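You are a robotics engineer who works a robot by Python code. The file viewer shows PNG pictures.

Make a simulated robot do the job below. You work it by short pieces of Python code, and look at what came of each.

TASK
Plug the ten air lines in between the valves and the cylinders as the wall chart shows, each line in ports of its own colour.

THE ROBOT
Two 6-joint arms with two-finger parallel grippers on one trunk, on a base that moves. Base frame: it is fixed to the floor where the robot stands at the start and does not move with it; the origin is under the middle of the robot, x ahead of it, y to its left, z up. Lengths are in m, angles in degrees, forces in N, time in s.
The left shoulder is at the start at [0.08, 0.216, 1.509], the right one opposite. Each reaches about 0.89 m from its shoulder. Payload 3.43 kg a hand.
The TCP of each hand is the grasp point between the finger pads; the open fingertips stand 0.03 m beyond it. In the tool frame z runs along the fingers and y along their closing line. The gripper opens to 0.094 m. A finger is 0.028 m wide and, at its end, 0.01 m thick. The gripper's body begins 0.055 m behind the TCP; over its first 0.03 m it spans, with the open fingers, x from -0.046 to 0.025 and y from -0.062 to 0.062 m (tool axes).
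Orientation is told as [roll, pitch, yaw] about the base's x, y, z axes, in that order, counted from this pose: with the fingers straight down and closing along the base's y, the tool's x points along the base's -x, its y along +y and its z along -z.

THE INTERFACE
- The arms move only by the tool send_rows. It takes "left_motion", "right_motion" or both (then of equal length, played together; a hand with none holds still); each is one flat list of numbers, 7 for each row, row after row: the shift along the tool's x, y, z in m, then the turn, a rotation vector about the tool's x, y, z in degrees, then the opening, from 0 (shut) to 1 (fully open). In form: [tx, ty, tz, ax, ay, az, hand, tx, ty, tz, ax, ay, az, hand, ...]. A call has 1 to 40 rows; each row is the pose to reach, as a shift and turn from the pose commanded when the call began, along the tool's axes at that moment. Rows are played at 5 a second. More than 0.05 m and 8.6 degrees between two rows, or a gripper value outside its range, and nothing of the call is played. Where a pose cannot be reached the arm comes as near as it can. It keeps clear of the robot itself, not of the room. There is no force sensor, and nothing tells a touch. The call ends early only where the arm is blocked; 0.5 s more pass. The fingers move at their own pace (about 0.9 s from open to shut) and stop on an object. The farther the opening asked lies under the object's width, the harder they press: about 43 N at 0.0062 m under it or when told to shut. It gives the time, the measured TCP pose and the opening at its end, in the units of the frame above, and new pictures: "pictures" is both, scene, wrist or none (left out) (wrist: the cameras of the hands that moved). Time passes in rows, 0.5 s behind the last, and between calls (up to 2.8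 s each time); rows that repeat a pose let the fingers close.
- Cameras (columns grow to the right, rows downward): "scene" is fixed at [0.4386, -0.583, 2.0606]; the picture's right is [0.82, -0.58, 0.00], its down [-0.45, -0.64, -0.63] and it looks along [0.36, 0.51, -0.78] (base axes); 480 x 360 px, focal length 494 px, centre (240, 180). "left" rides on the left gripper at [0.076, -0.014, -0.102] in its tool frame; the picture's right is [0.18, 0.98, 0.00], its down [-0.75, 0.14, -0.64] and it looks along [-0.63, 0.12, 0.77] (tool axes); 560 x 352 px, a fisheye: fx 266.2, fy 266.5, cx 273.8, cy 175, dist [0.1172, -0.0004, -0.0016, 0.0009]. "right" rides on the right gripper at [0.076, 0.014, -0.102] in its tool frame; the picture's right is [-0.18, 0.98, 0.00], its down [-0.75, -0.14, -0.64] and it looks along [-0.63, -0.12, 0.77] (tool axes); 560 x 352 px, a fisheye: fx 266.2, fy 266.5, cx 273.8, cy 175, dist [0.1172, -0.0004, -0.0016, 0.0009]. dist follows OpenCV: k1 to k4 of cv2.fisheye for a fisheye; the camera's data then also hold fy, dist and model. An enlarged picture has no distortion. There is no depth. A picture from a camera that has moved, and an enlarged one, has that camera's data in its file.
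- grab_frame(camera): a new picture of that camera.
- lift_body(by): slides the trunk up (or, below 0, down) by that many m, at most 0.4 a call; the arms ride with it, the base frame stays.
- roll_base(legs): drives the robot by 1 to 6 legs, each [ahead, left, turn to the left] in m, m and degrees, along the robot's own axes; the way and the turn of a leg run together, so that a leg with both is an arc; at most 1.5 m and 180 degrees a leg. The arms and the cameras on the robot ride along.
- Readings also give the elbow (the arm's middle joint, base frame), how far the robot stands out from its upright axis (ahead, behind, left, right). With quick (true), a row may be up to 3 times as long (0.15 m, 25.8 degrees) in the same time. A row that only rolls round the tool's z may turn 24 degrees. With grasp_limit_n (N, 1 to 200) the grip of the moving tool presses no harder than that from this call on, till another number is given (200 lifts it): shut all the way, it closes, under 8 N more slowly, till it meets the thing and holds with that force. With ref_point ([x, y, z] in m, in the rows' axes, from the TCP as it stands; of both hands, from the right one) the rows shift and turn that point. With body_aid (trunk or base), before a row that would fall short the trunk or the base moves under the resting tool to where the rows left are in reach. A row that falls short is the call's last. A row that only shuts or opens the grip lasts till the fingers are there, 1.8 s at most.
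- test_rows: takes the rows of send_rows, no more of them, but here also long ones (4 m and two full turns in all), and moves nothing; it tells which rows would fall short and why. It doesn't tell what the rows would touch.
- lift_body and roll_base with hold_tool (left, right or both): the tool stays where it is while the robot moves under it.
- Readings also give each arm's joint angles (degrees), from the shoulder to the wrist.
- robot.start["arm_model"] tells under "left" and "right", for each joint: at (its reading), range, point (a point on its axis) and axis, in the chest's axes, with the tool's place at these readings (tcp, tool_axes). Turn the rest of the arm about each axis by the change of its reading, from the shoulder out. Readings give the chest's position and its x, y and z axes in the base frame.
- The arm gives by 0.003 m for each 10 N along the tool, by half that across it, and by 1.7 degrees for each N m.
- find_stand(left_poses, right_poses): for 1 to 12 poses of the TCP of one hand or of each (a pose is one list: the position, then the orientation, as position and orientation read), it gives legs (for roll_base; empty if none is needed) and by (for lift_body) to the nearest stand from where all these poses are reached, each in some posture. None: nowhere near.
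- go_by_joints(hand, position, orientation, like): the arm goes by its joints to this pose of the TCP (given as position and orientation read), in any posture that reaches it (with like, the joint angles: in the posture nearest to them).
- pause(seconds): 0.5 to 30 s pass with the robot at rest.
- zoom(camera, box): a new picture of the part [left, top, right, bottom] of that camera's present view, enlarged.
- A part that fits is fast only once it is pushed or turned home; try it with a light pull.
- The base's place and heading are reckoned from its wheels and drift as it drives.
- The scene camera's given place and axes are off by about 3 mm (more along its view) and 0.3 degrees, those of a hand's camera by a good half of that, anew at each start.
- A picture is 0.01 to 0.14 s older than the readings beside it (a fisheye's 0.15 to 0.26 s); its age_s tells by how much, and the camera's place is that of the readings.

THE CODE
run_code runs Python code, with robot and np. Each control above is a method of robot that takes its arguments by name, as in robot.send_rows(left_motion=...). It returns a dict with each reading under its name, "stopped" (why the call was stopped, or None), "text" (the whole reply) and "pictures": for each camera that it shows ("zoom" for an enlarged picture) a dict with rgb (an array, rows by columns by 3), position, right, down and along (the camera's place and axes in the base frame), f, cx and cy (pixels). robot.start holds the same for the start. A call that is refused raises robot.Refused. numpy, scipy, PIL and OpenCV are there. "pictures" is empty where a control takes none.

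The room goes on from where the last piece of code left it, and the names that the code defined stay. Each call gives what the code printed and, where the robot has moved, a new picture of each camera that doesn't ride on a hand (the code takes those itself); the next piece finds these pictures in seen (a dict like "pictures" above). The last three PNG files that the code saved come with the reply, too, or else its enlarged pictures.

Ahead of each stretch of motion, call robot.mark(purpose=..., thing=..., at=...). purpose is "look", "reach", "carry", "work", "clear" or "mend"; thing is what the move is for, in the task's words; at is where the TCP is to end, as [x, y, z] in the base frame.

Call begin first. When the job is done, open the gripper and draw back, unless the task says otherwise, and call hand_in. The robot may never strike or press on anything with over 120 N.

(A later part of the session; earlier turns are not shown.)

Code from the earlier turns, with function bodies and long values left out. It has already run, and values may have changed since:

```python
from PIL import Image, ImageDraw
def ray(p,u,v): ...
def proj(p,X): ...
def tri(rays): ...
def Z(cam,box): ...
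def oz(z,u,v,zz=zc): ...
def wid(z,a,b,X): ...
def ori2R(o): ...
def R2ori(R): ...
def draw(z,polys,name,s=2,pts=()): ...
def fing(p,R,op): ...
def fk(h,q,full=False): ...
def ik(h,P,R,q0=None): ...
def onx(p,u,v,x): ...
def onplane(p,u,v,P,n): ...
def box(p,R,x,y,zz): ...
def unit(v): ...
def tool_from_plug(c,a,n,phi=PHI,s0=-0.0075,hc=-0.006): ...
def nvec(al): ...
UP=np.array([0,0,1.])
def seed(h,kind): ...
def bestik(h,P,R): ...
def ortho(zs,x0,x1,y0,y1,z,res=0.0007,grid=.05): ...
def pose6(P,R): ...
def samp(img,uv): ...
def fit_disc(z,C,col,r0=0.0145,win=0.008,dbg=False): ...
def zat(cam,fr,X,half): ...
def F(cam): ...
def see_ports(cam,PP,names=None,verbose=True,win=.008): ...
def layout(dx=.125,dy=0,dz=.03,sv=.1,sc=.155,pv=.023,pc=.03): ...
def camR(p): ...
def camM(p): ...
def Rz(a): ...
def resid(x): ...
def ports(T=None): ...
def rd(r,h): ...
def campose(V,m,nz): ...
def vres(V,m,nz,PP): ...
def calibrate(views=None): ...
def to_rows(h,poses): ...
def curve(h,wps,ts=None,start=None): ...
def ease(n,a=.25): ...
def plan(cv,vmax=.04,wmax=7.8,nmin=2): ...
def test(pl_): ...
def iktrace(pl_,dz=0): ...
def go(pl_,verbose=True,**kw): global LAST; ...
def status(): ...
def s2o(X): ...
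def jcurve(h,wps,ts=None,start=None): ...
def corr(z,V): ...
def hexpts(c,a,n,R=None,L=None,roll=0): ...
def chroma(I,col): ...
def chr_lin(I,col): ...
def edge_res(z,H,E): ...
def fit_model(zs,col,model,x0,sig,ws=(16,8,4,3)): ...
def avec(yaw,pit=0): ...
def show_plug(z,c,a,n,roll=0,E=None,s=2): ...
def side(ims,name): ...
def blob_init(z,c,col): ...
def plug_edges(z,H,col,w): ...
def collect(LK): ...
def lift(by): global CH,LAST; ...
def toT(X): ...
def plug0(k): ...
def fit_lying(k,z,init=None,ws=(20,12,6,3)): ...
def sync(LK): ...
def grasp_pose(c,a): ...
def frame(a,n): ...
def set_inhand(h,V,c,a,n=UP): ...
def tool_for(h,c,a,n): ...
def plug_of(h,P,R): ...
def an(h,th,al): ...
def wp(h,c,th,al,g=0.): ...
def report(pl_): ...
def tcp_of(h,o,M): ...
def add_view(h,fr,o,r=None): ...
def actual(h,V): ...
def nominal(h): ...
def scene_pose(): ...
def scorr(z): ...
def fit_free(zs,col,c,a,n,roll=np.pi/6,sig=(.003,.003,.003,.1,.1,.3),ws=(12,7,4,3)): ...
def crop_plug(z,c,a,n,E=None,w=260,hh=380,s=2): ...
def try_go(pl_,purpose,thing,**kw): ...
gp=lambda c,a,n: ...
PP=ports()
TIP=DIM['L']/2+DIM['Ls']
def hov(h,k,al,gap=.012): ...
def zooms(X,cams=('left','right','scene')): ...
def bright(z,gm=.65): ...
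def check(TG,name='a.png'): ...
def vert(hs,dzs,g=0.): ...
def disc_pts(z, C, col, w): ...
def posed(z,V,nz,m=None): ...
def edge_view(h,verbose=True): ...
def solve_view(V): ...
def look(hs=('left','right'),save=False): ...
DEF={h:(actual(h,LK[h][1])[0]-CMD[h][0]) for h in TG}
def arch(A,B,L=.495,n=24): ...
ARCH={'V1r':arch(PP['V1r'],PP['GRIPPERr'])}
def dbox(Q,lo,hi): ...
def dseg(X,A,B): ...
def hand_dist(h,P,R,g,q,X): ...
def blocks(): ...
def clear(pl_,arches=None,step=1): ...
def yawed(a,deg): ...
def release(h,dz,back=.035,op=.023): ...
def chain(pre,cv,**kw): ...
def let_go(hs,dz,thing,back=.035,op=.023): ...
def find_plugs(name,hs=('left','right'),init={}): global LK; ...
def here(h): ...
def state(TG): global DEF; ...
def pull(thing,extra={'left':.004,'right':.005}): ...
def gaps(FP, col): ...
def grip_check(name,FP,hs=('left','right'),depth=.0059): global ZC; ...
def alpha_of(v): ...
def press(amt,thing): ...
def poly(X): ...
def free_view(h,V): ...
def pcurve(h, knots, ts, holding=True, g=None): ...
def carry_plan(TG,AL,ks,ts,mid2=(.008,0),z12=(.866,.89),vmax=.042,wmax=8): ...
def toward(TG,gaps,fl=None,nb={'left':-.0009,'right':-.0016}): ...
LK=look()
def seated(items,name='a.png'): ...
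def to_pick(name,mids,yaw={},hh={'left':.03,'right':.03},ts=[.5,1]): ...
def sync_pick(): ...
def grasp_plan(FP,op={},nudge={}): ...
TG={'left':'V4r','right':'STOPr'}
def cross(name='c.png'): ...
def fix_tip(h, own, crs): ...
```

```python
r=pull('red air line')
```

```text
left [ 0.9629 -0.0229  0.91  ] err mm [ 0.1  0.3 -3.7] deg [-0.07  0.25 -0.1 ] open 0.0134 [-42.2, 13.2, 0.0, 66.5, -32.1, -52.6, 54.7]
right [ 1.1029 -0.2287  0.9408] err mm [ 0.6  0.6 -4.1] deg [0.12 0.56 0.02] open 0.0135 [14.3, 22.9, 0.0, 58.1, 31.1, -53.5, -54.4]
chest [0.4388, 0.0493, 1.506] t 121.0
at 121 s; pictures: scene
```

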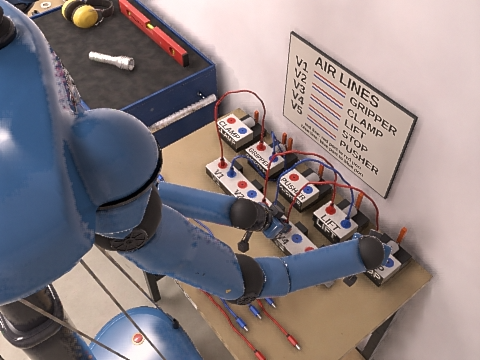

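```python
state(TG);ARCH['V4r']=arch(PP['V4r'],PP['STOPr'])
```

```text
left {'V1b': 18, 'V2r': 72, 'V2b': 72, 'V3r': 60, 'V3b': 59, 'LIFTr': 14, 'V4b': 71, 'V5r': 72, 'V5b': 72} res px 0.33 nz [-0.9  0.2  0.3] sd [0.03 0.04 0.02]
right {'PUSHERr': 59, 'PUSHERb': 39, 'LIFTr': 59, 'LIFTb': 47, 'STOPb': 72} res px 0.13 nz [-0.1 -0.6  0.1] sd [0.07 0.03 0.04]
left V4r tip-port mm [  0.43   0.01 -13.61]  n -0.43 b 0.02 tilt [-0.1 -0.1]
right STOPr tip-port mm [ -0.12   0.07 -13.72]  n 0.07 b 0.12 tilt [-0.5  0.3]
give mm {'left': array([-0.2,  0.1, -3.6]), 'right': array([ 0.2, -0.2, -4.4])}
at 121 s; pictures: a.png
```

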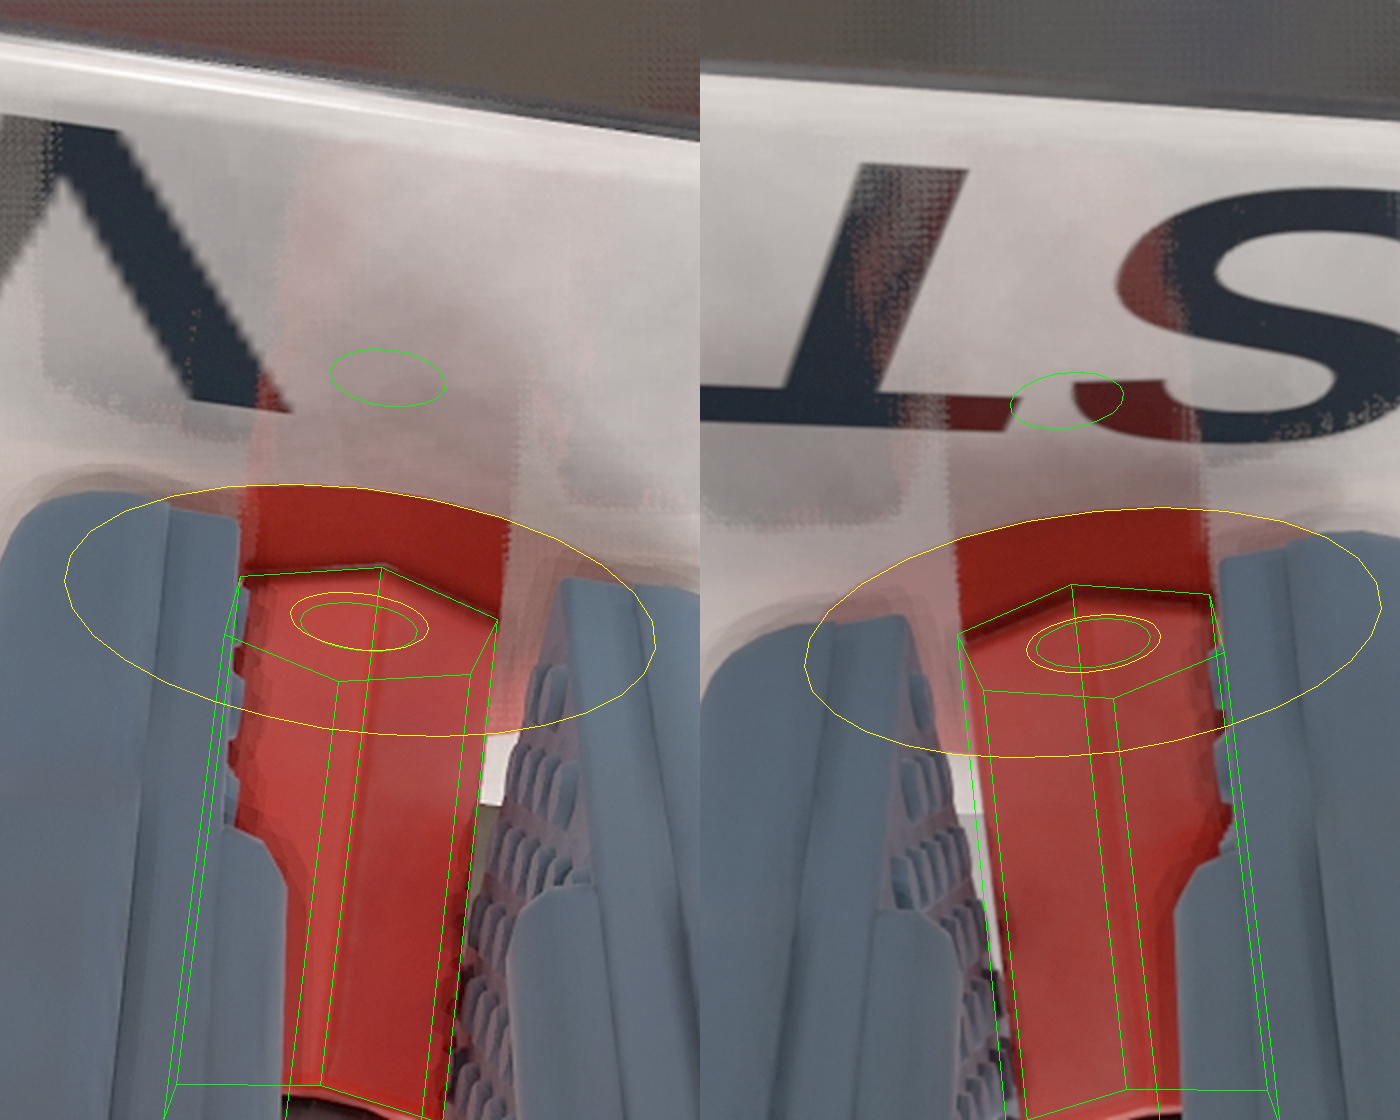

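```python
let_go(TG,{h:DEF[h][2] for h in TG},'red air line')
pl_=to_pick('b2',{'left':[((.845,.19,.91),50,50)],'right':[((.94,-.215,.95),50,-62)]});clear(pl_)
r=try_go(pl_,'reach','third blue air line (both plugs)')
```

```text
left limit [56, 56, 55, 54, 51, 46, 41, 34, 28, 23, 18, 14, 12, 11, 11, 12, 14, 17, 19, 21, 22, 22] 
  lines  19fi 22fi 26fi . . . . . . . . . . . . . . . . . . .  
  blocks 29fi 29fi 29fi . . . . . . . . . . . . . . . . . . . 
right limit [55, 53, 49, 45, 39, 33, 28, 23, 19, 16, 14, 12, 11, 11, 12, 13, 13, 14, 14, 14, 14, 14] 
  lines  18fi 21fi 28fi . . . . . . . . . . . . . . . . . . .  
  blocks 29fi 29fi . . . . . . . . . . . . . . . . . . . . 
left [0.7942 0.3533 0.8982] err mm [ 0.1  0.5 -1.7] deg [-0.09 -0.2  -0.03] open 0.0233 [-13.5, -6.9, 0.0, 83.0, -47.3, -93.1, -68.8]
right [ 0.8192 -0.1447  0.9006] err mm [-1.5 -0.   0.7] deg [ 0.19  0.14 -0.15] open 0.0235 [-31.2, 1.6, 0.0, 74.3, -43.3, -101.4, -60.4]
chest [0.4371, 0.049, 1.5056] t 128.0
at 128 s; pictures: scene
```

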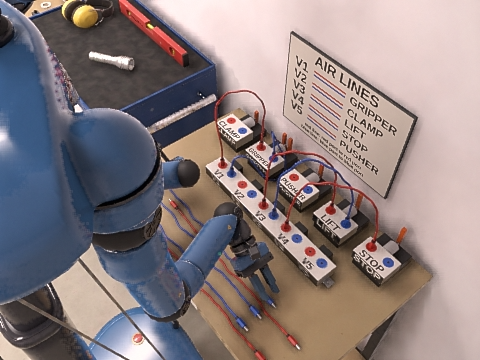

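```python
FP=find_plugs('b2')
def ruler(h,name='c.png'):
    fq=corr(Z(h,[175,50,375,250]),LK[h][1]);c,a=FP[h];b=np.cross(a,UP)
    draw(fq,[[c+b*t+a*s-UP*.003 for s in(-.03,.06)] for t in(-.03,-.025,-.02,.02,.025,.03)],None).resize((800,800)).save(name)
ruler('right')
```

```text
left {} res px None nz [0. 0. 0.] sd None
right {'V4b': 72, 'V5r': 72, 'V5b': 72} res px 0.25 nz [ 0.4 -0.8 -0.1] sd [0.1  0.32 0.25]
left actual-cmd [ 0.2 -0.3 -0.5]
('b2', 'left') [0.7914 0.3708 0.8472] moved [-1.7 -2.3] yaw 93.1 roll 30.0 res 0.04 71
right actual-cmd [-0.1 -0.4  1. ]
('b2', 'right') [ 0.8205 -0.1631  0.8472] moved [-1.2  1.9] yaw -87.1 roll 29.0 res 0.05 69
at 128 s; pictures: a.png, b.png, c.png
```

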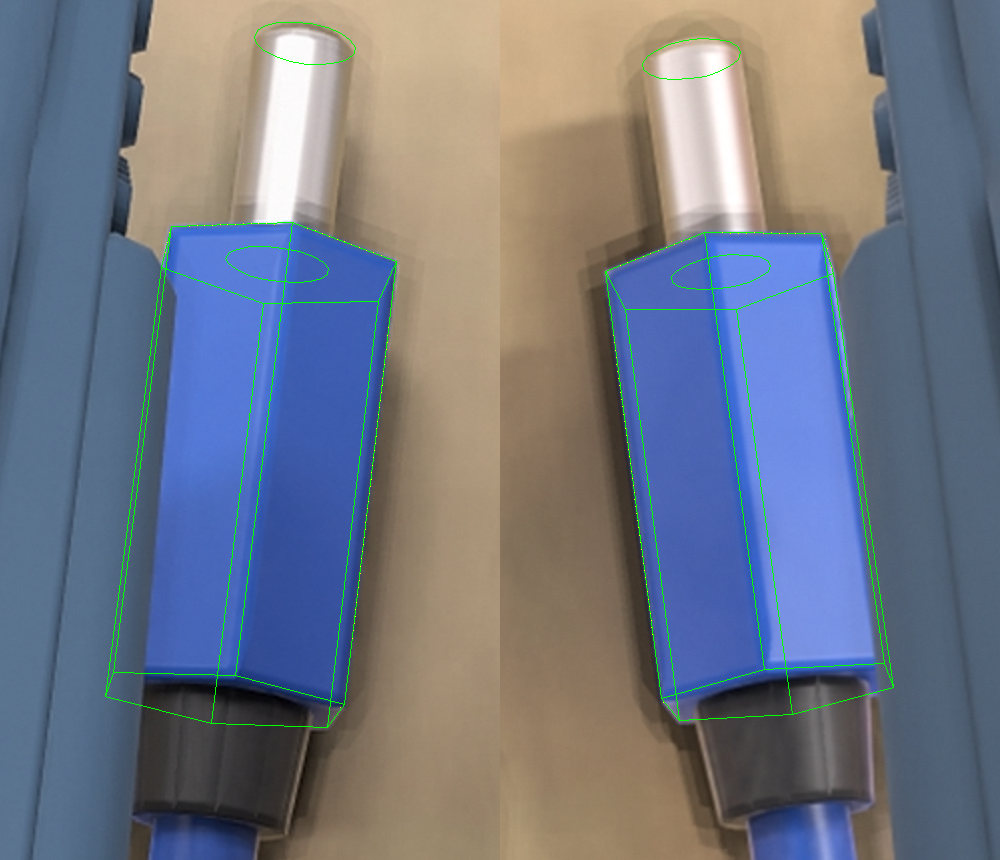

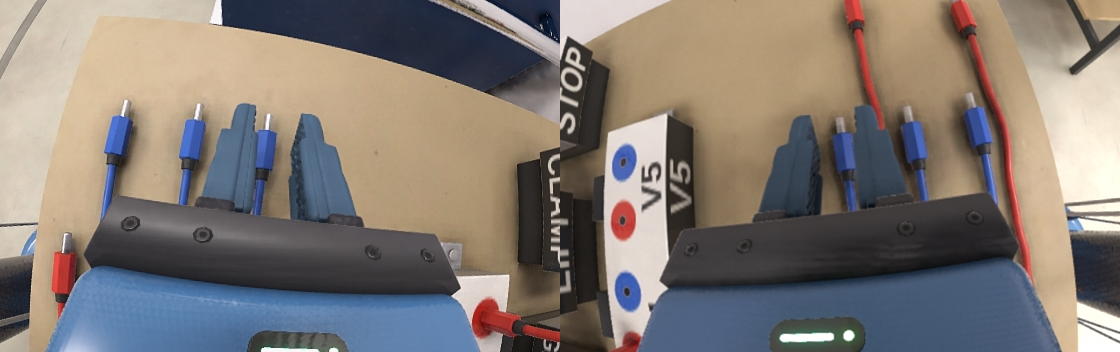

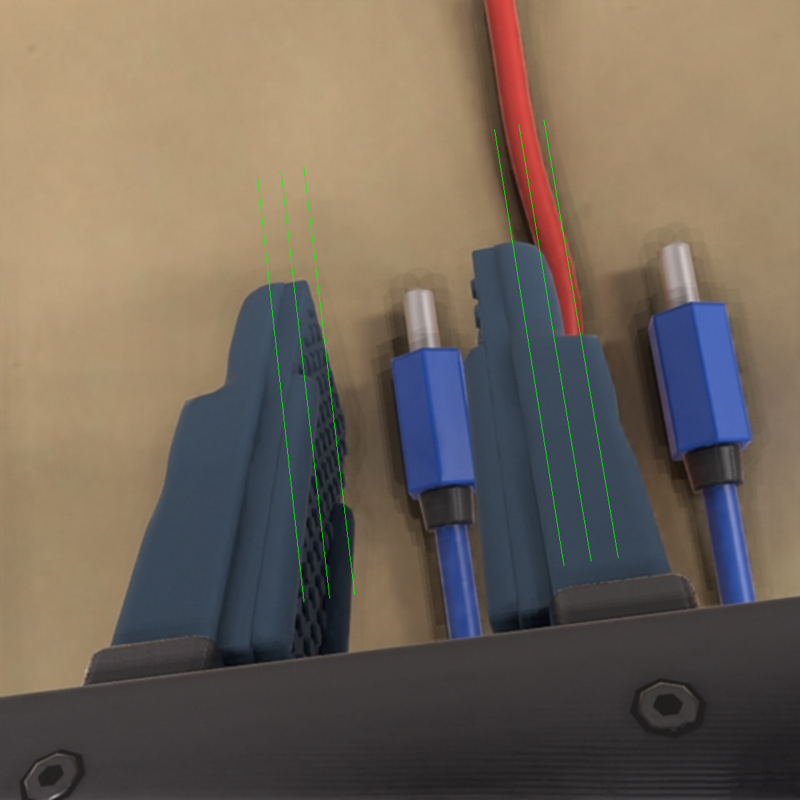

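```python
sync_pick();c,a=FP['right'];pl_=grasp_plan({'left':FP['left'],'right':(c+[.0013,0,0],a)},op={'right':.0195})
r=try_go(pl_,'reach','third blue air line (both plugs)')
```

```text
left [0.7903 0.3508 0.8701] err mm [-2.2  0.3  0.2] deg [ 0.11 -0.12 -0.22] open 0.0136 [-14.2, -5.1, 0.0, 75.5, -47.2, -89.9, -64.2]
right [ 0.8192 -0.1406  0.8705] err mm [-1.5  2.2  0.6] deg [-0.2   0.05  0.1 ] open 0.0134 [-31.8, 4.2, 0.0, 65.1, -42.7, -96.8, -55.8]
chest [0.4364, 0.05, 1.5059] t 130.2
at 130 s; pictures: scene
```

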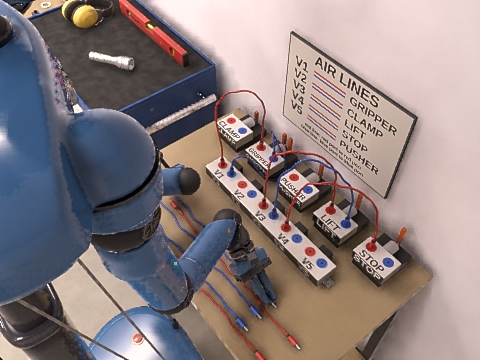

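```python
grip_check('b2',FP)
TG={'left':'V4b','right':'STOPb'};AL={'left':2,'right':-22}
pl_=carry_plan(TG,AL,{'left':[((.83,.17,.917),70,72),((.915,0.,.93),88,34)],'right':[((.91,-.235,.932),70,-86),((1.045,-.275,.962),88,-50)]},mid2=(.012,-.04),ts=[.1,.3,.56,.8,1],vmax=.044)
clear(pl_);report(pl_);test(pl_)
```

```text
left {} res px None nz [0. 0. 0.] sd None
right {'V4b': 72, 'V5r': 72, 'V5b': 72} res px 0.31 nz [-0.9 -0.7  1.2] sd [0.1  0.33 0.23]
left actual-cmd [-0.3  0.   0.8] z 0.8707 reading z 0.8701
('b2', 'left') [0.7906 0.3712 0.8472] moved [-0.5  0.9] yaw 93.2 roll 29.0 res 0.07 59
left in hand [-4.7 -0.5 31. ] axis [ 0.641  -0.0047  0.7675]
   s0 -7.5 depth 5.9
right actual-cmd [-0.4  1.1  0.8] z 0.8707 reading z 0.8705
('b2', 'right') [ 0.8214 -0.1631  0.8473] moved [ 0.1 -1.5] yaw -86.3 roll 29.0 res 0.1 58
right in hand [-4.3  0.  31.4] axis [ 0.638  -0.0118  0.77  ]
   s0 -8.1 depth 5.8
left limit [25, 26, 26, 27, 27, 27, 27, 27, 26, 25, 23, 22, 21, 20, 20, 21, 23, 26, 30, 36, 42, 43, 46, 49, 53, 58, 61, 60, 60, 59, 59, 58, 58, 58] 
  lines  . . . . . . . . . . . . . . . . . . . . . . . . . . 27fi 19fi 17fi 19fi 23fi 25fi 26fi 27fi  
  blocks . . . . . . . . . . . . . . . . . . . . . . . . . . . . . 29fi 27fi 25fi 24fi 23fi 
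right limit [18, 19, 19, 19, 19, 20, 20, 21, 22, 22, 22, 21, 20, 18, 16, 15, 13, 13, 12, 13, 15, 19, 23, 28, 33, 38, 42, 46, 49, 52, 54, 55, 54, 54] 
  lines  . . . . . . . . . . . . . . . . . . . . . . . . . . . . . . . . . .  
  blocks . . . . . . . . . . . . . . . . . . . . . . . . . . . . . . 28fi 26fi 24fi 24fi 
0 [0.791 0.371 0.847] [ 0.822 -0.164  0.847] sep 0.536 tilt [1, 1] wrists 0.18
2 [0.791 0.371 0.851] [ 0.822 -0.162  0.851] sep 0.534 tilt [4, 4] wrists 0.20
4 [0.791 0.369 0.859] [ 0.822 -0.16   0.859] sep 0.531 tilt [11, 11] wrists 0.24
6 [0.791 0.365 0.868] [ 0.822 -0.16   0.868] sep 0.526 tilt [20, 20] wrists 0.30
8 [0.795 0.349 0.877] [ 0.824 -0.165  0.877] sep 0.515 tilt [31, 31] wrists 0.37
10 [0.801 0.322 0.886] [ 0.829 -0.176  0.886] sep 0.498 tilt [41, 41] wrists 0.43
12 [0.807 0.29  0.895] [ 0.839 -0.188  0.896] sep 0.480 tilt [50, 50] wrists 0.48
14 [0.814 0.251 0.904] [ 0.859 -0.205  0.909] sep 0.458 tilt [58, 58] wrists 0.53
16 [0.822 0.206 0.912] [ 0.887 -0.223  0.923] sep 0.434 tilt [65, 65] wrists 0.56
18 [0.833 0.158 0.918] [ 0.918 -0.239  0.935] sep 0.406 tilt [72, 72] wrists 0.58
20 [0.857 0.099 0.924] [ 0.961 -0.255  0.948] sep 0.369 tilt [79, 79] wrists 0.59
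22 [0.889 0.039 0.929] [ 1.01  -0.269  0.958] sep 0.332 tilt [85, 85] wrists 0.55
24 [ 0.92  -0.006  0.93 ] [ 1.051 -0.276  0.962] sep 0.301 tilt [88, 88] wrists 0.49
26 [ 0.947 -0.037  0.926] [ 1.083 -0.278  0.958] sep 0.279 tilt [89, 89] wrists 0.42
28 [ 0.967 -0.056  0.92 ] [ 1.105 -0.279  0.952] sep 0.264 tilt [90, 90] wrists 0.37
30 [ 0.981 -0.066  0.915] [ 1.118 -0.28   0.945] sep 0.256 tilt [90, 90] wrists 0.33
32 [ 0.988 -0.07   0.912] [ 1.125 -0.28   0.942] sep 0.252 tilt [90, 90] wrists 0.32
every row is in reach
at 130 s; pictures: scene, a.png, b.png
```

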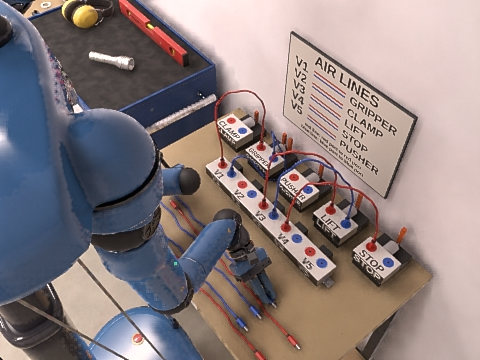

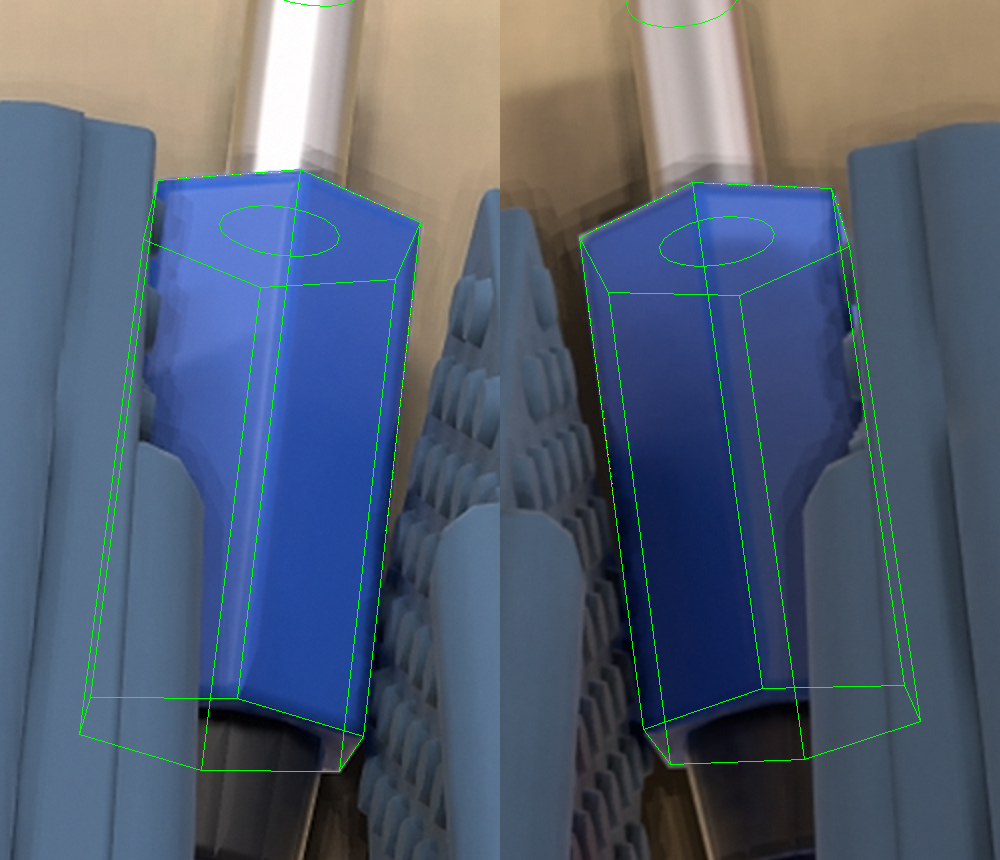

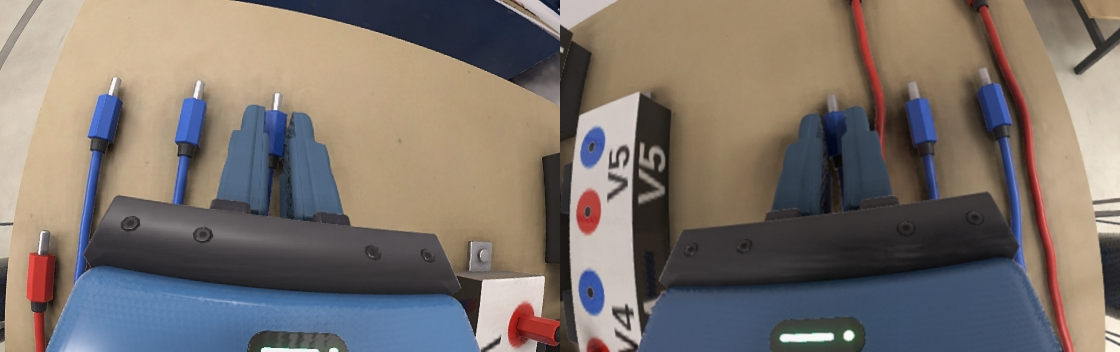

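```python
S0_=-.0067;r=try_go(pl_,'carry','blue air line to V4 and STOP')
```

```text
left [ 0.9656 -0.0684  0.9319] err mm [ 0.1  1.6 -0.2] deg [ 0.04 -0.13  0.08] open 0.0136 [-46.8, 19.5, 0.0, 61.1, -34.9, -56.8, 61.1]
right [ 1.1055 -0.2887  0.9619] err mm [ 1.3  1.1 -0.9] deg [-0.03 -0.08  0.25] open 0.0134 [20.8, 26.1, 0.0, 56.5, 33.5, -58.0, -58.0]
chest [0.437, 0.0498, 1.5073] t 137.5
at 137 s; pictures: scene
```

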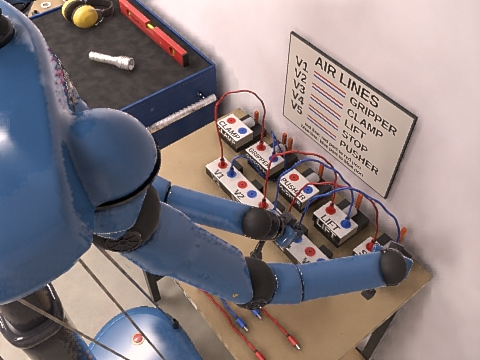

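```python
state(TG);side([Image.fromarray(LK[h][0]['rgb']) for h in LK],'b.png');cross()
```

```text
left {'V2r': 58, 'V2b': 72, 'GRIPPERb': 27, 'V3r': 60, 'PUSHERr': 72, 'V3b': 60, 'PUSHERb': 30, 'V4r': 60, 'V4b': 68, 'LIFTb': 50, 'V5r': 72, 'STOPr': 38, 'V5b': 72} res px 0.29 nz [-1.2  0.8 -0.1] sd [0.03 0.04 0.02]
right {'PUSHERb': 29, 'LIFTr': 59, 'LIFTb': 60, 'STOPr': 60, 'STOPb': 66} res px 0.15 nz [ 0.6 -0.1  1.2] sd [0.11 0.04 0.07]
left V4b tip-port mm [0.71 0.16 7.94]  n -0.71 b 0.15 tilt [ 0.1 -0. ]
right STOPb tip-port mm [1.67 2.3  7.14]  n -2.50 b 1.36 tilt [-0.1  0. ]
give mm {'left': array([-0.3,  0.2, -0.1]), 'right': array([ 0.9,  1.7, -0.8])}
right px per mm along n [-17.4  -4.8]
at 137 s; pictures: a.png, b.png, c.png
```

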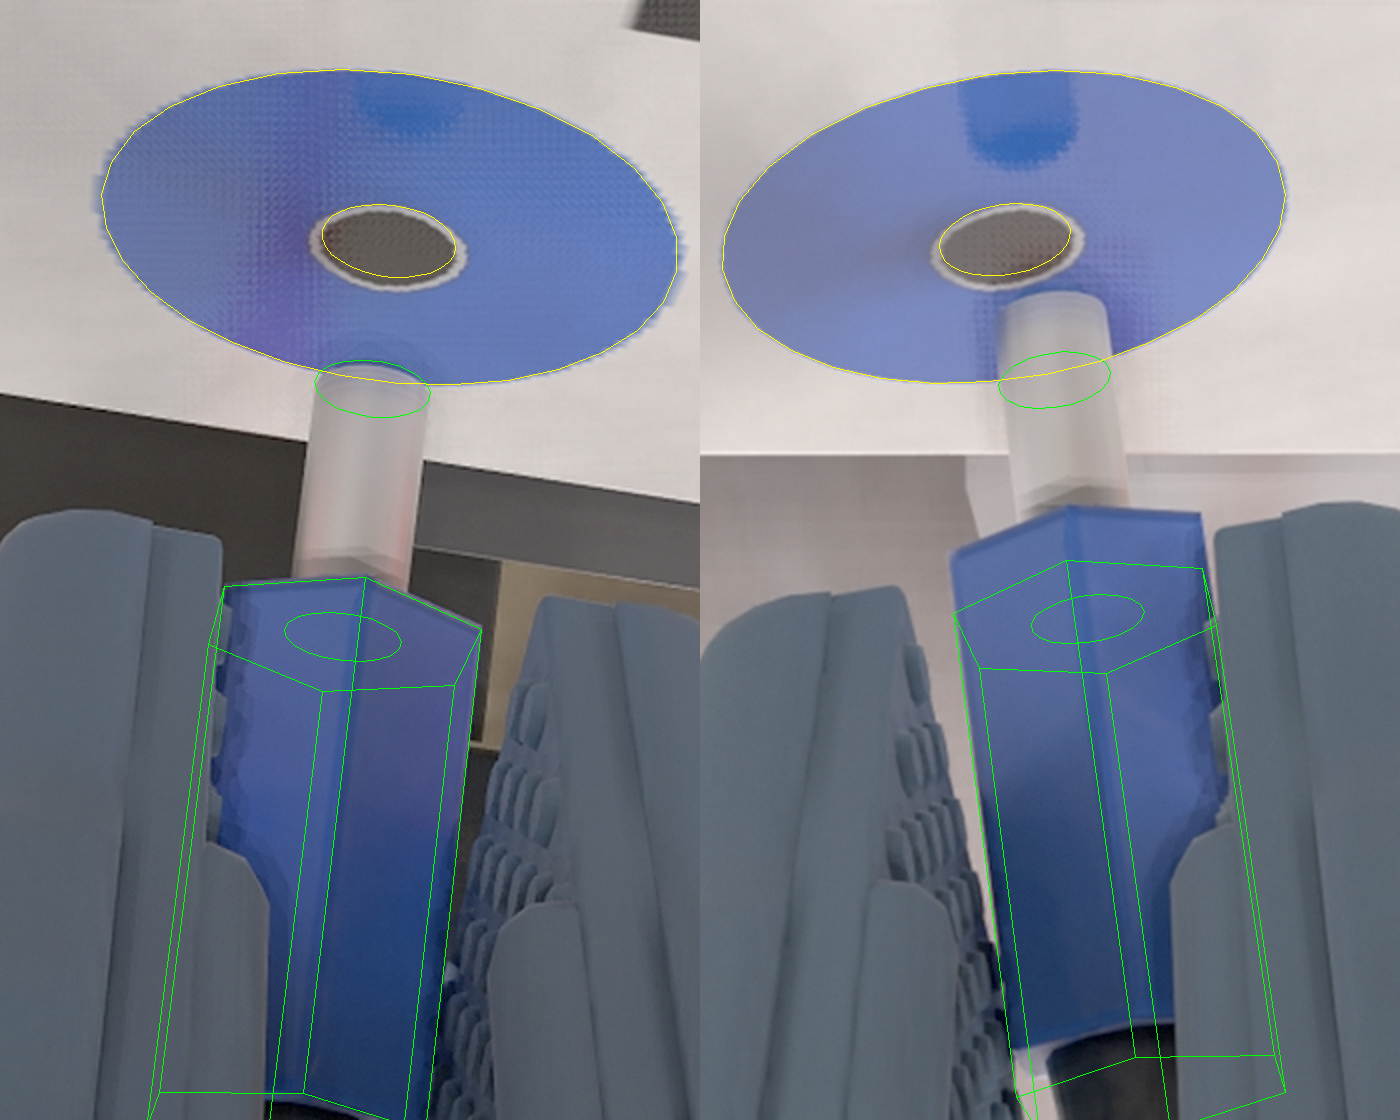

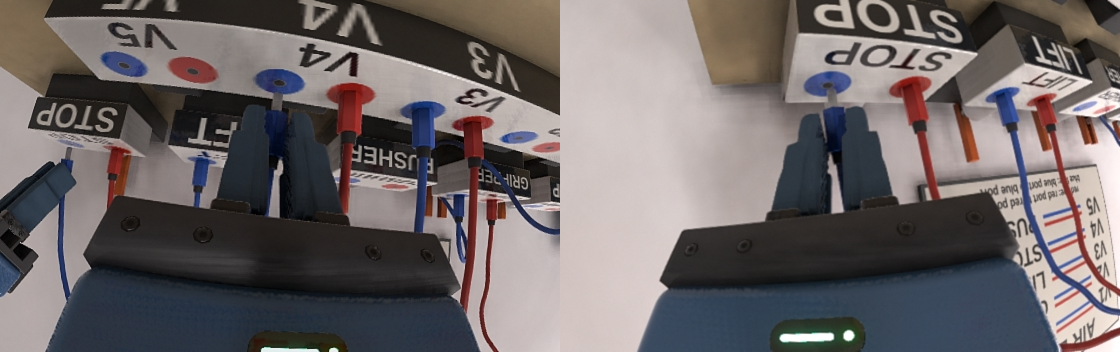

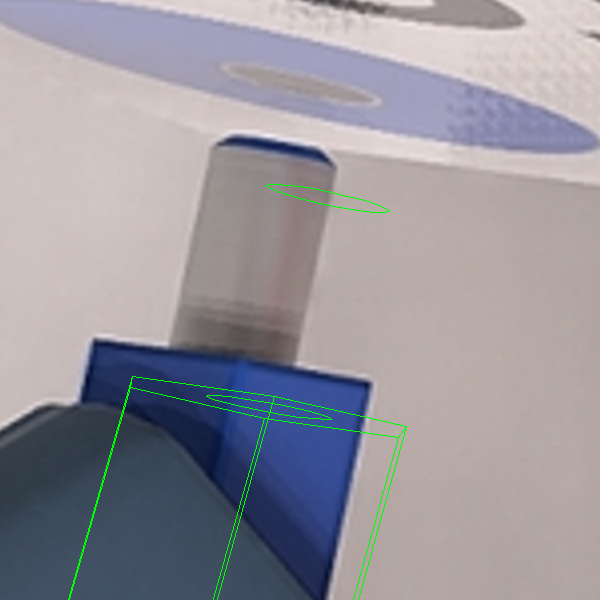

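```python
def fix_pose(h,own_tip,crs_tip,own_sh,crs_sh,kt=.8):
    o='left' if h=='right' else 'right';P,R=actual(h,LK[h][1]);c,a,n=plug_of(h,P,R)
    z1=zooms(c+a*.016,(h,))[0];z2=zooms(c+a*.02,(o,))[0];X=[]
    for s,p1,p2 in((TIP,own_tip,crs_tip),(.013,own_sh,crs_sh)):
        q=c+a*s;x,e=tri([ray(z1,*(proj(z1,q)+np.array(p1)/2)),ray(z2,*(proj(z2,q)+np.array(p2)/4))]);X.append(x);print((frame(a,n).T@(x-q)*1e3).round(2),np.round(e,5))
    Fm=frame(a,n);d=Fm.T@(X[0]-X[1]);tn=np.arctan2(d[0],d[2]);print('lean',np.degrees(tn).round(1))
    a2=unit(a+n*np.tan(tn*kt));set_inhand(h,LK[h][1],X[0]-a2*TIP,a2,n)
fix_pose('right',(-3,-61),(-54,-47),(0,-60),(-35,-47))
check(TG);cross()
```

```text
[3.77 0.56 1.67] [0.0002 0.0002]
[2.85 0.64 2.16] [0.0001 0.0001]
lean 4.0
right in hand [-1.5  0.6 31.3] axis [ 0.6798 -0.0116  0.7333]
left V4b tip-port mm [0.71 0.16 7.94]  n -0.71 b 0.15 tilt [ 0.1 -0. ]
right STOPb tip-port mm [-1.98  1.19  5.47]  n 1.27 b 1.93 tilt [-3.  -1.3]
right px per mm along n [-17.8  -4.1]
at 137 s; pictures: a.png, c.png
```

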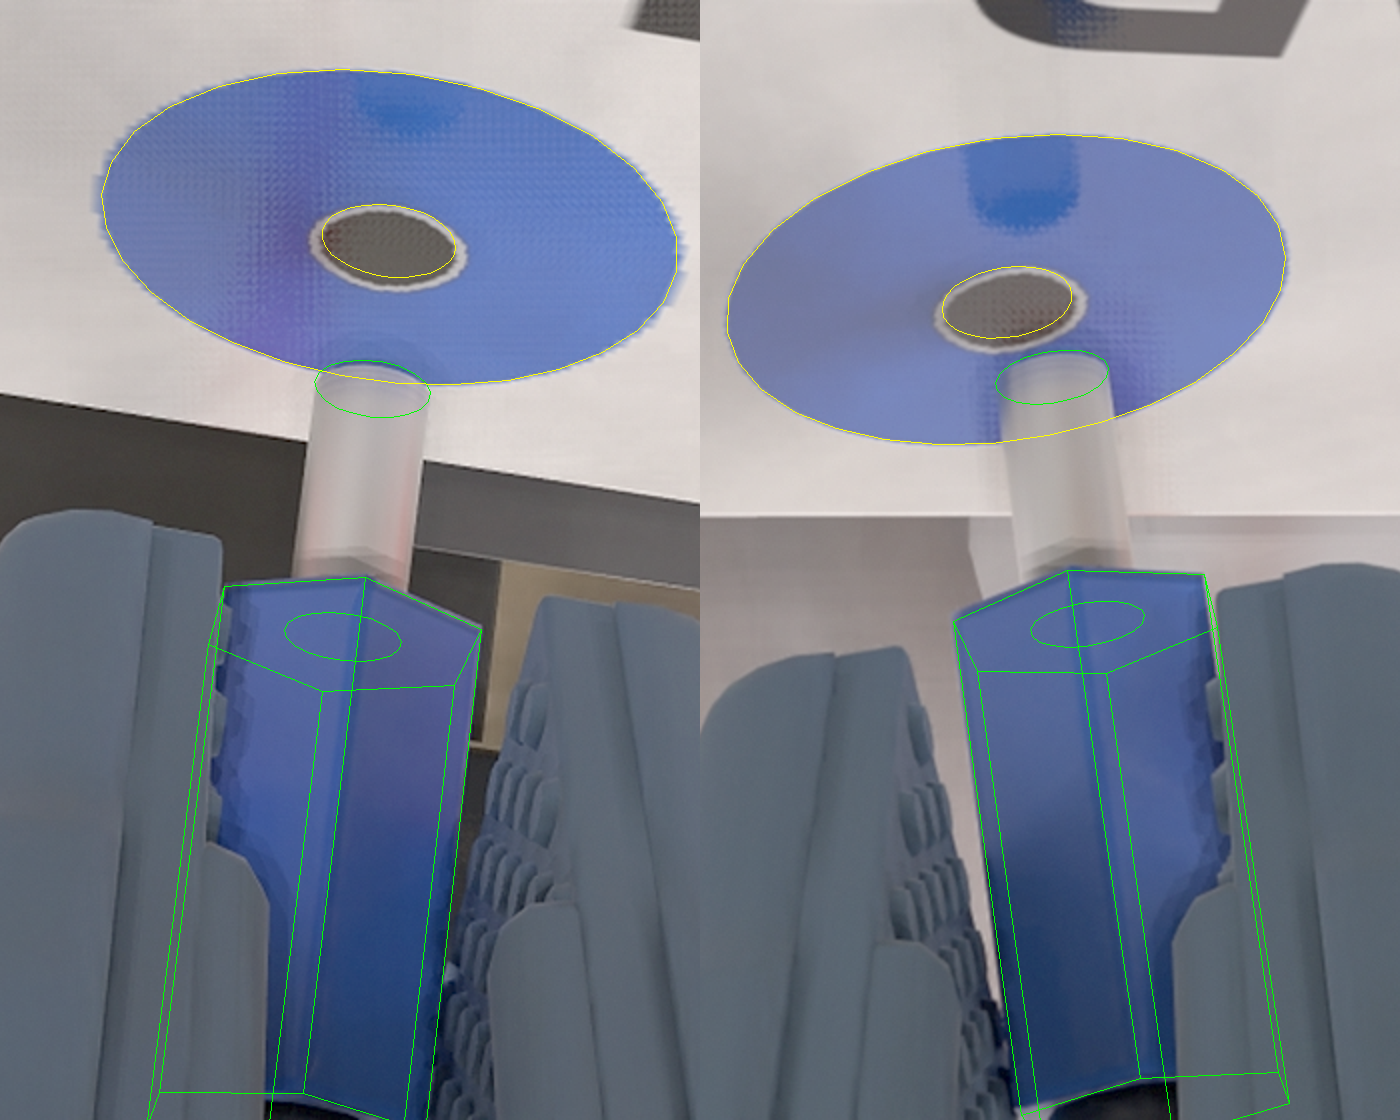

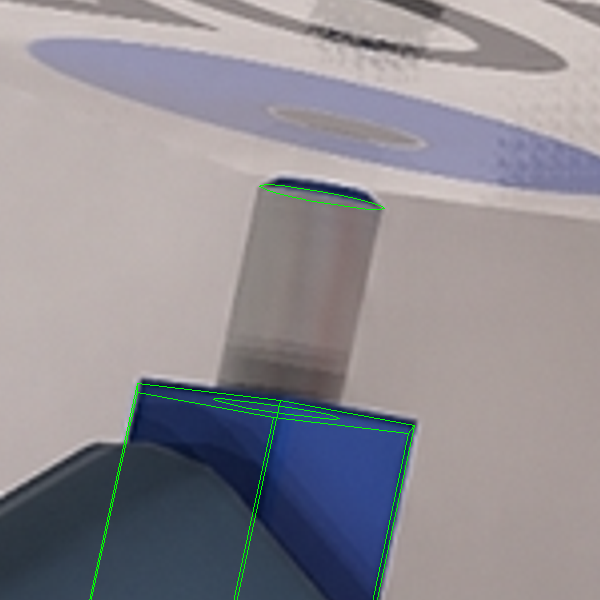

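```python
r=try_go(toward(TG,[.005,.004,.0025,.0005,-.002,-.004],fl=[.6],nb={'left':-.001,'right':0}),'work','blue air line into V4 and STOP')
```

```text
left [ 0.965  -0.0683  0.9196] err mm [-0.5  1.7 -0.5] deg [-0.04 -0.13  0.11] open 0.0136 [-46.8, 20.4, 0.0, 57.5, -36.1, -54.6, 63.1]
right [ 1.1038 -0.2894  0.9535] err mm [-0.8  1.   2.2] deg [ 0.06 -0.49 -0.08] open 0.0134 [21.9, 25.8, 0.0, 53.5, 38.9, -54.2, -63.5]
chest [0.4368, 0.05, 1.5078] t 139.1
at 139 s; pictures: scene
```

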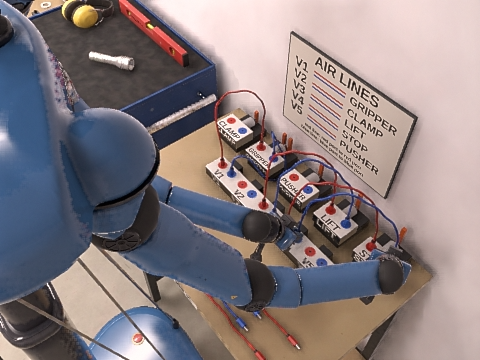

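```python
state(TG)
```

```text
left {'V2r': 54, 'V2b': 69, 'V3r': 60, 'PUSHERr': 72, 'V3b': 60, 'V4r': 59, 'V4b': 66, 'V5r': 72, 'STOPr': 28, 'V5b': 72} res px 0.35 nz [-1.6  0.3  0.6] sd [0.03 0.04 0.02]
right {'PUSHERb': 13, 'LIFTr': 59, 'LIFTb': 40, 'STOPr': 59, 'STOPb': 63} res px 0.15 nz [1.  0.2 0.1] sd [0.13 0.05 0.08]
left V4b tip-port mm [ 0.8  -0.03 -2.89]  n -0.80 b -0.04 tilt [0.2 0.1]
right STOPb tip-port mm [-0.12 -0.05 -2.44]  n 0.13 b 0.00 tilt [ 0.2 -0. ]
give mm {'left': array([-0.3, -0.1,  1. ]), 'right': array([-0.3, -0. ,  1.5])}
at 139 s; pictures: a.png
```

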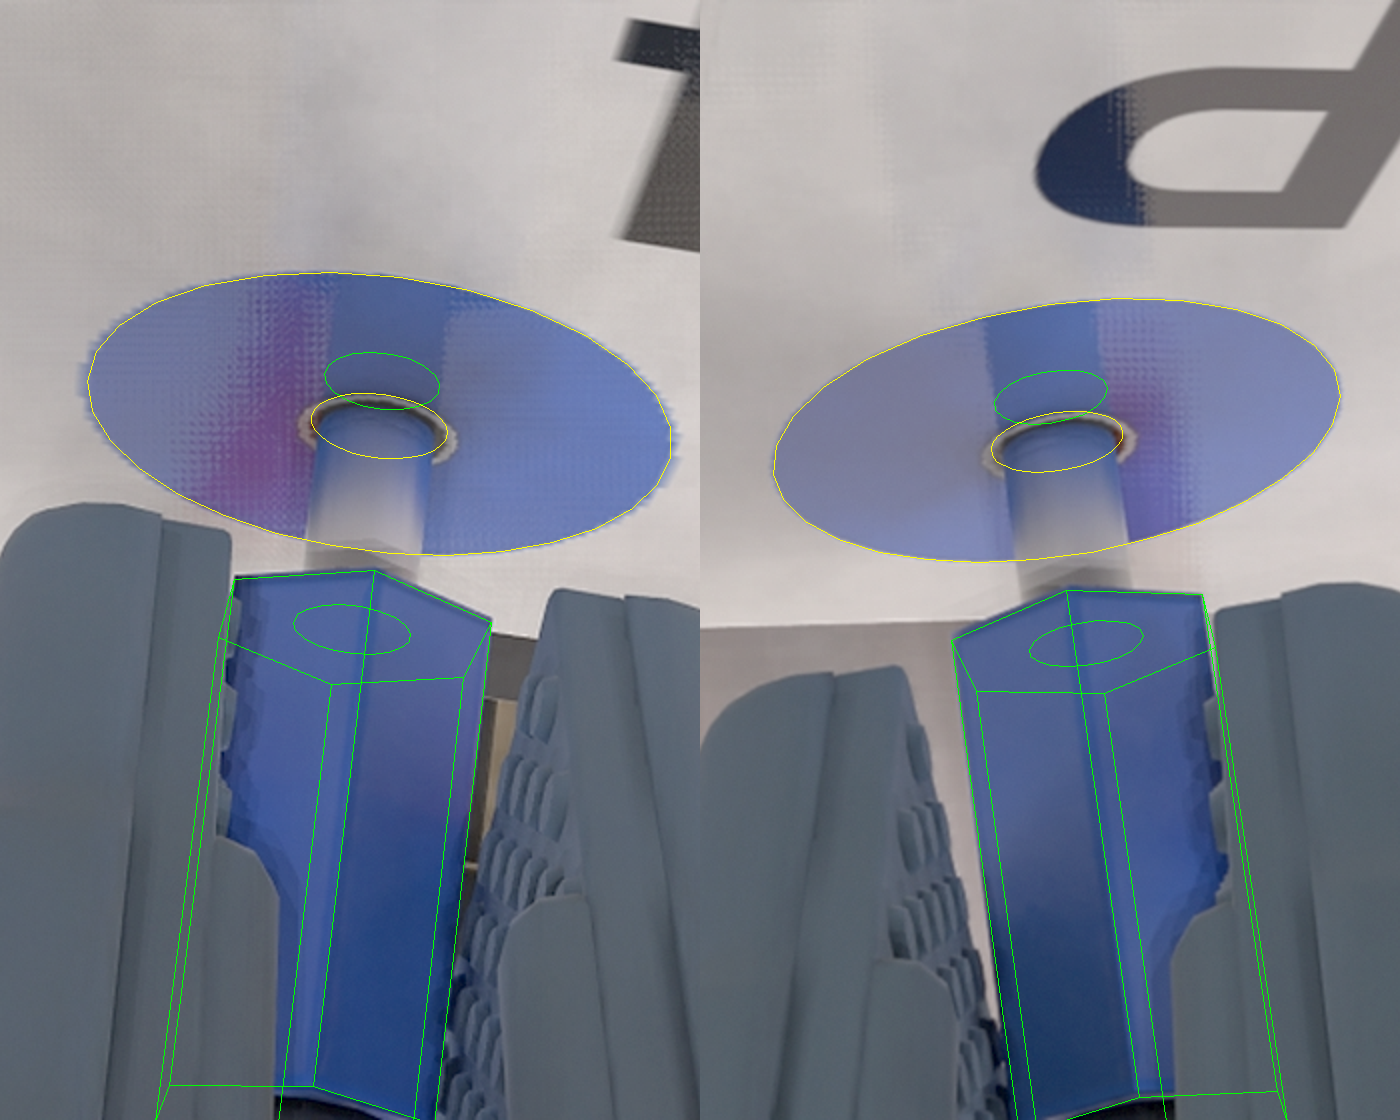

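```python
r=press({'left':.018,'right':.020},'blue air line into V4 and STOP')
```

```text
left [ 0.9648 -0.0691  0.9094] err mm [-0.5  1.   7.3] deg [-0.1  -1.14  0.04] open 0.0136 [-47.0, 21.7, 0.0, 52.6, -38.7, -51.5, 66.6]
right [ 1.1031 -0.2888  0.9422] err mm [-1.3  1.6 10.9] deg [ 0.12 -1.46  0.08] open 0.0134 [22.0, 27.3, 0.0, 48.1, 41.6, -50.8, -67.5]
chest [0.4317, 0.0522, 1.5064] t 140.4
at 140 s; pictures: scene
```

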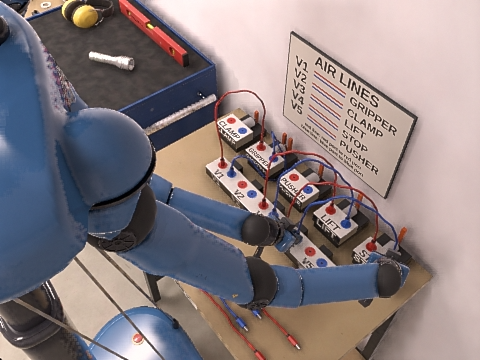

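```python
state(TG)
```

```text
left {'V2r': 50, 'V2b': 38, 'V3r': 60, 'V3b': 57, 'V4r': 59, 'V4b': 12, 'V5r': 71, 'V5b': 72} res px 0.23 nz [-1.7  0.9 -0.3] sd [0.04 0.04 0.02]
right {'LIFTr': 59, 'LIFTb': 27, 'STOPr': 59, 'STOPb': 16} res px 0.13 nz [ 1.5  0.  -0. ] sd [0.31 0.19 0.16]
left V4b tip-port mm [  0.78  -0.11 -13.7 ]  n -0.78 b -0.13 tilt [ 0.8 -0.1]
right STOPb tip-port mm [  0.1    0.12 -13.34]  n -0.15 b 0.06 tilt [1.1 0. ]
give mm {'left': array([-0.7, -0. ,  8. ]), 'right': array([-0.6,  0.1, 10.3])}
at 140 s; pictures: a.png
```

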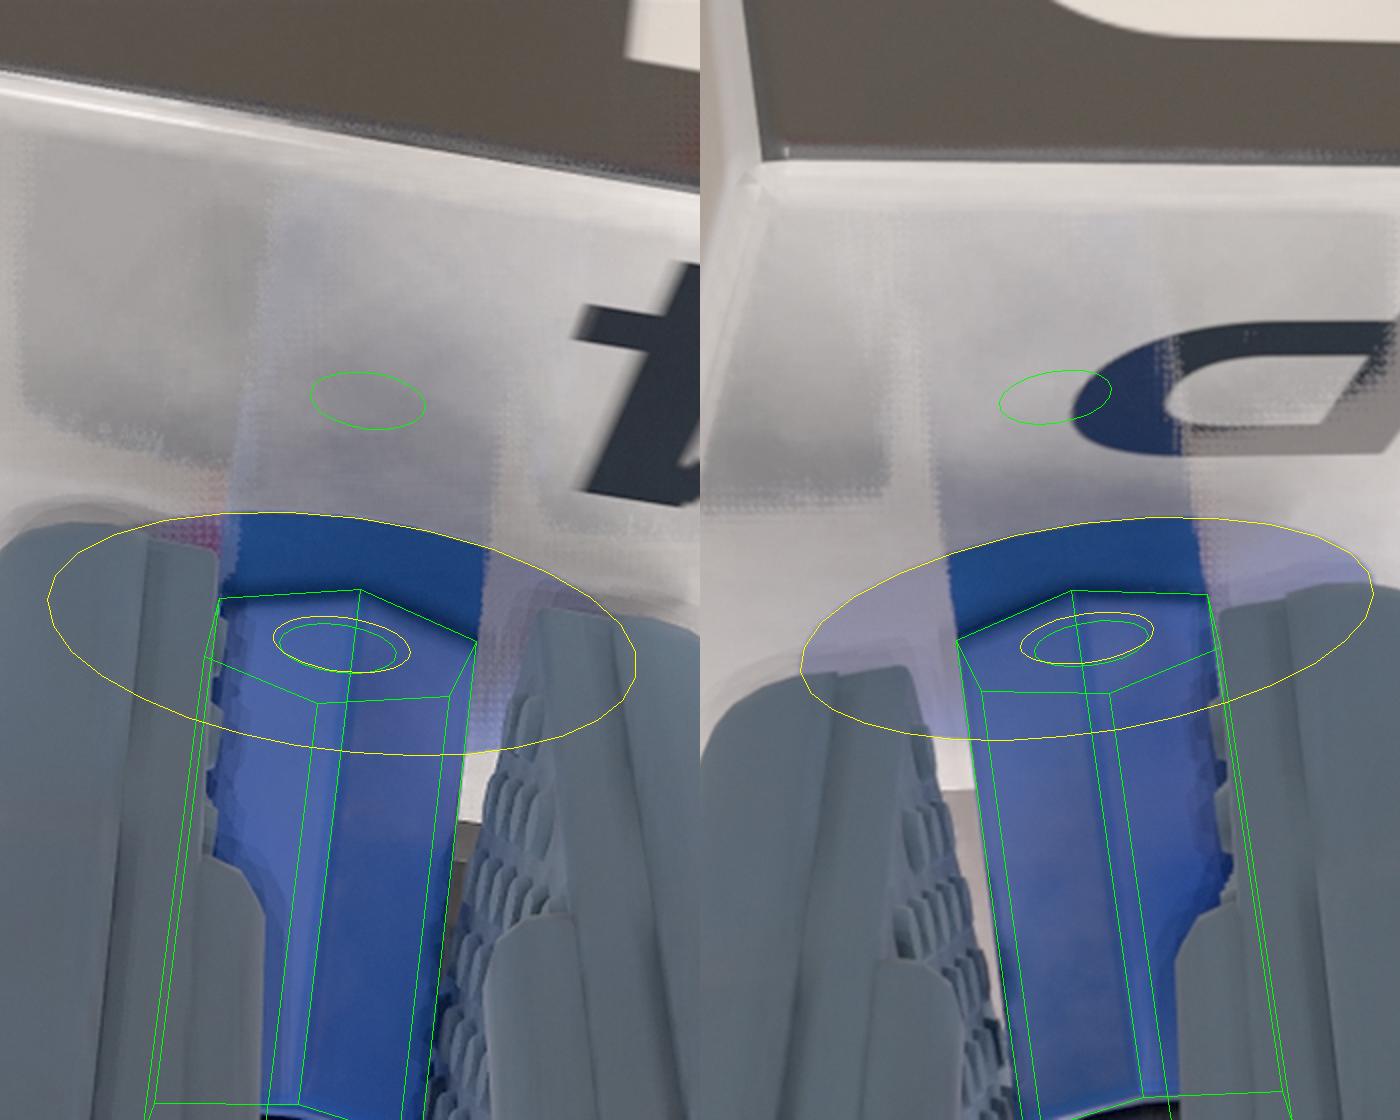

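```python
r=pull('blue air line')
```

```text
left [ 0.9654 -0.0703  0.9105] err mm [ 0.1 -0.2 -3.6] deg [0.18 0.47 0.1 ] open 0.0136 [-46.8, 20.8, 0.0, 55.5, -36.3, -53.5, 64.0]
right [ 1.1039 -0.2884  0.943 ] err mm [-0.5  2.  -3.6] deg [-0.14  0.29 -0.04] open 0.0134 [21.6, 26.3, 0.0, 51.6, 38.8, -53.2, -64.0]
chest [0.4389, 0.0466, 1.5064] t 141.3
at 141 s; pictures: scene
```

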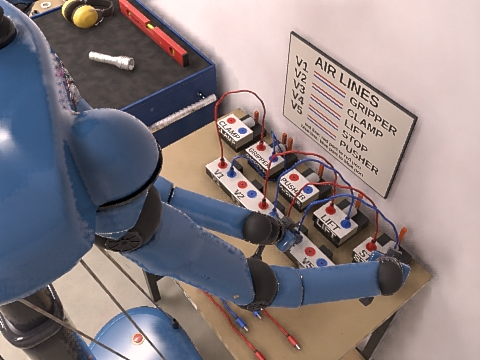

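```python
state(TG);ARCH['V4b']=arch(PP['V4b'],PP['STOPb'])
```

```text
left {'V2r': 50, 'V2b': 33, 'V3r': 60, 'V3b': 58, 'V4r': 59, 'V4b': 15, 'V5r': 72, 'V5b': 72} res px 0.25 nz [-1.6  0.8 -0.2] sd [0.04 0.04 0.02]
right {'LIFTr': 59, 'LIFTb': 34, 'STOPr': 59, 'STOPb': 17} res px 0.19 nz [-0.3  0.3 -1.1] sd [0.24 0.14 0.13]
left V4b tip-port mm [  0.66  -0.06 -13.61]  n -0.66 b -0.07 tilt [-0.2  0.1]
right STOPb tip-port mm [ -0.18  -0.   -13.24]  n 0.17 b 0.07 tilt [-0.2 -0.2]
give mm {'left': array([ 0.1, -0.1, -3.5]), 'right': array([ 0.1,  0.2, -4.4])}
at 141 s; pictures: a.png
```

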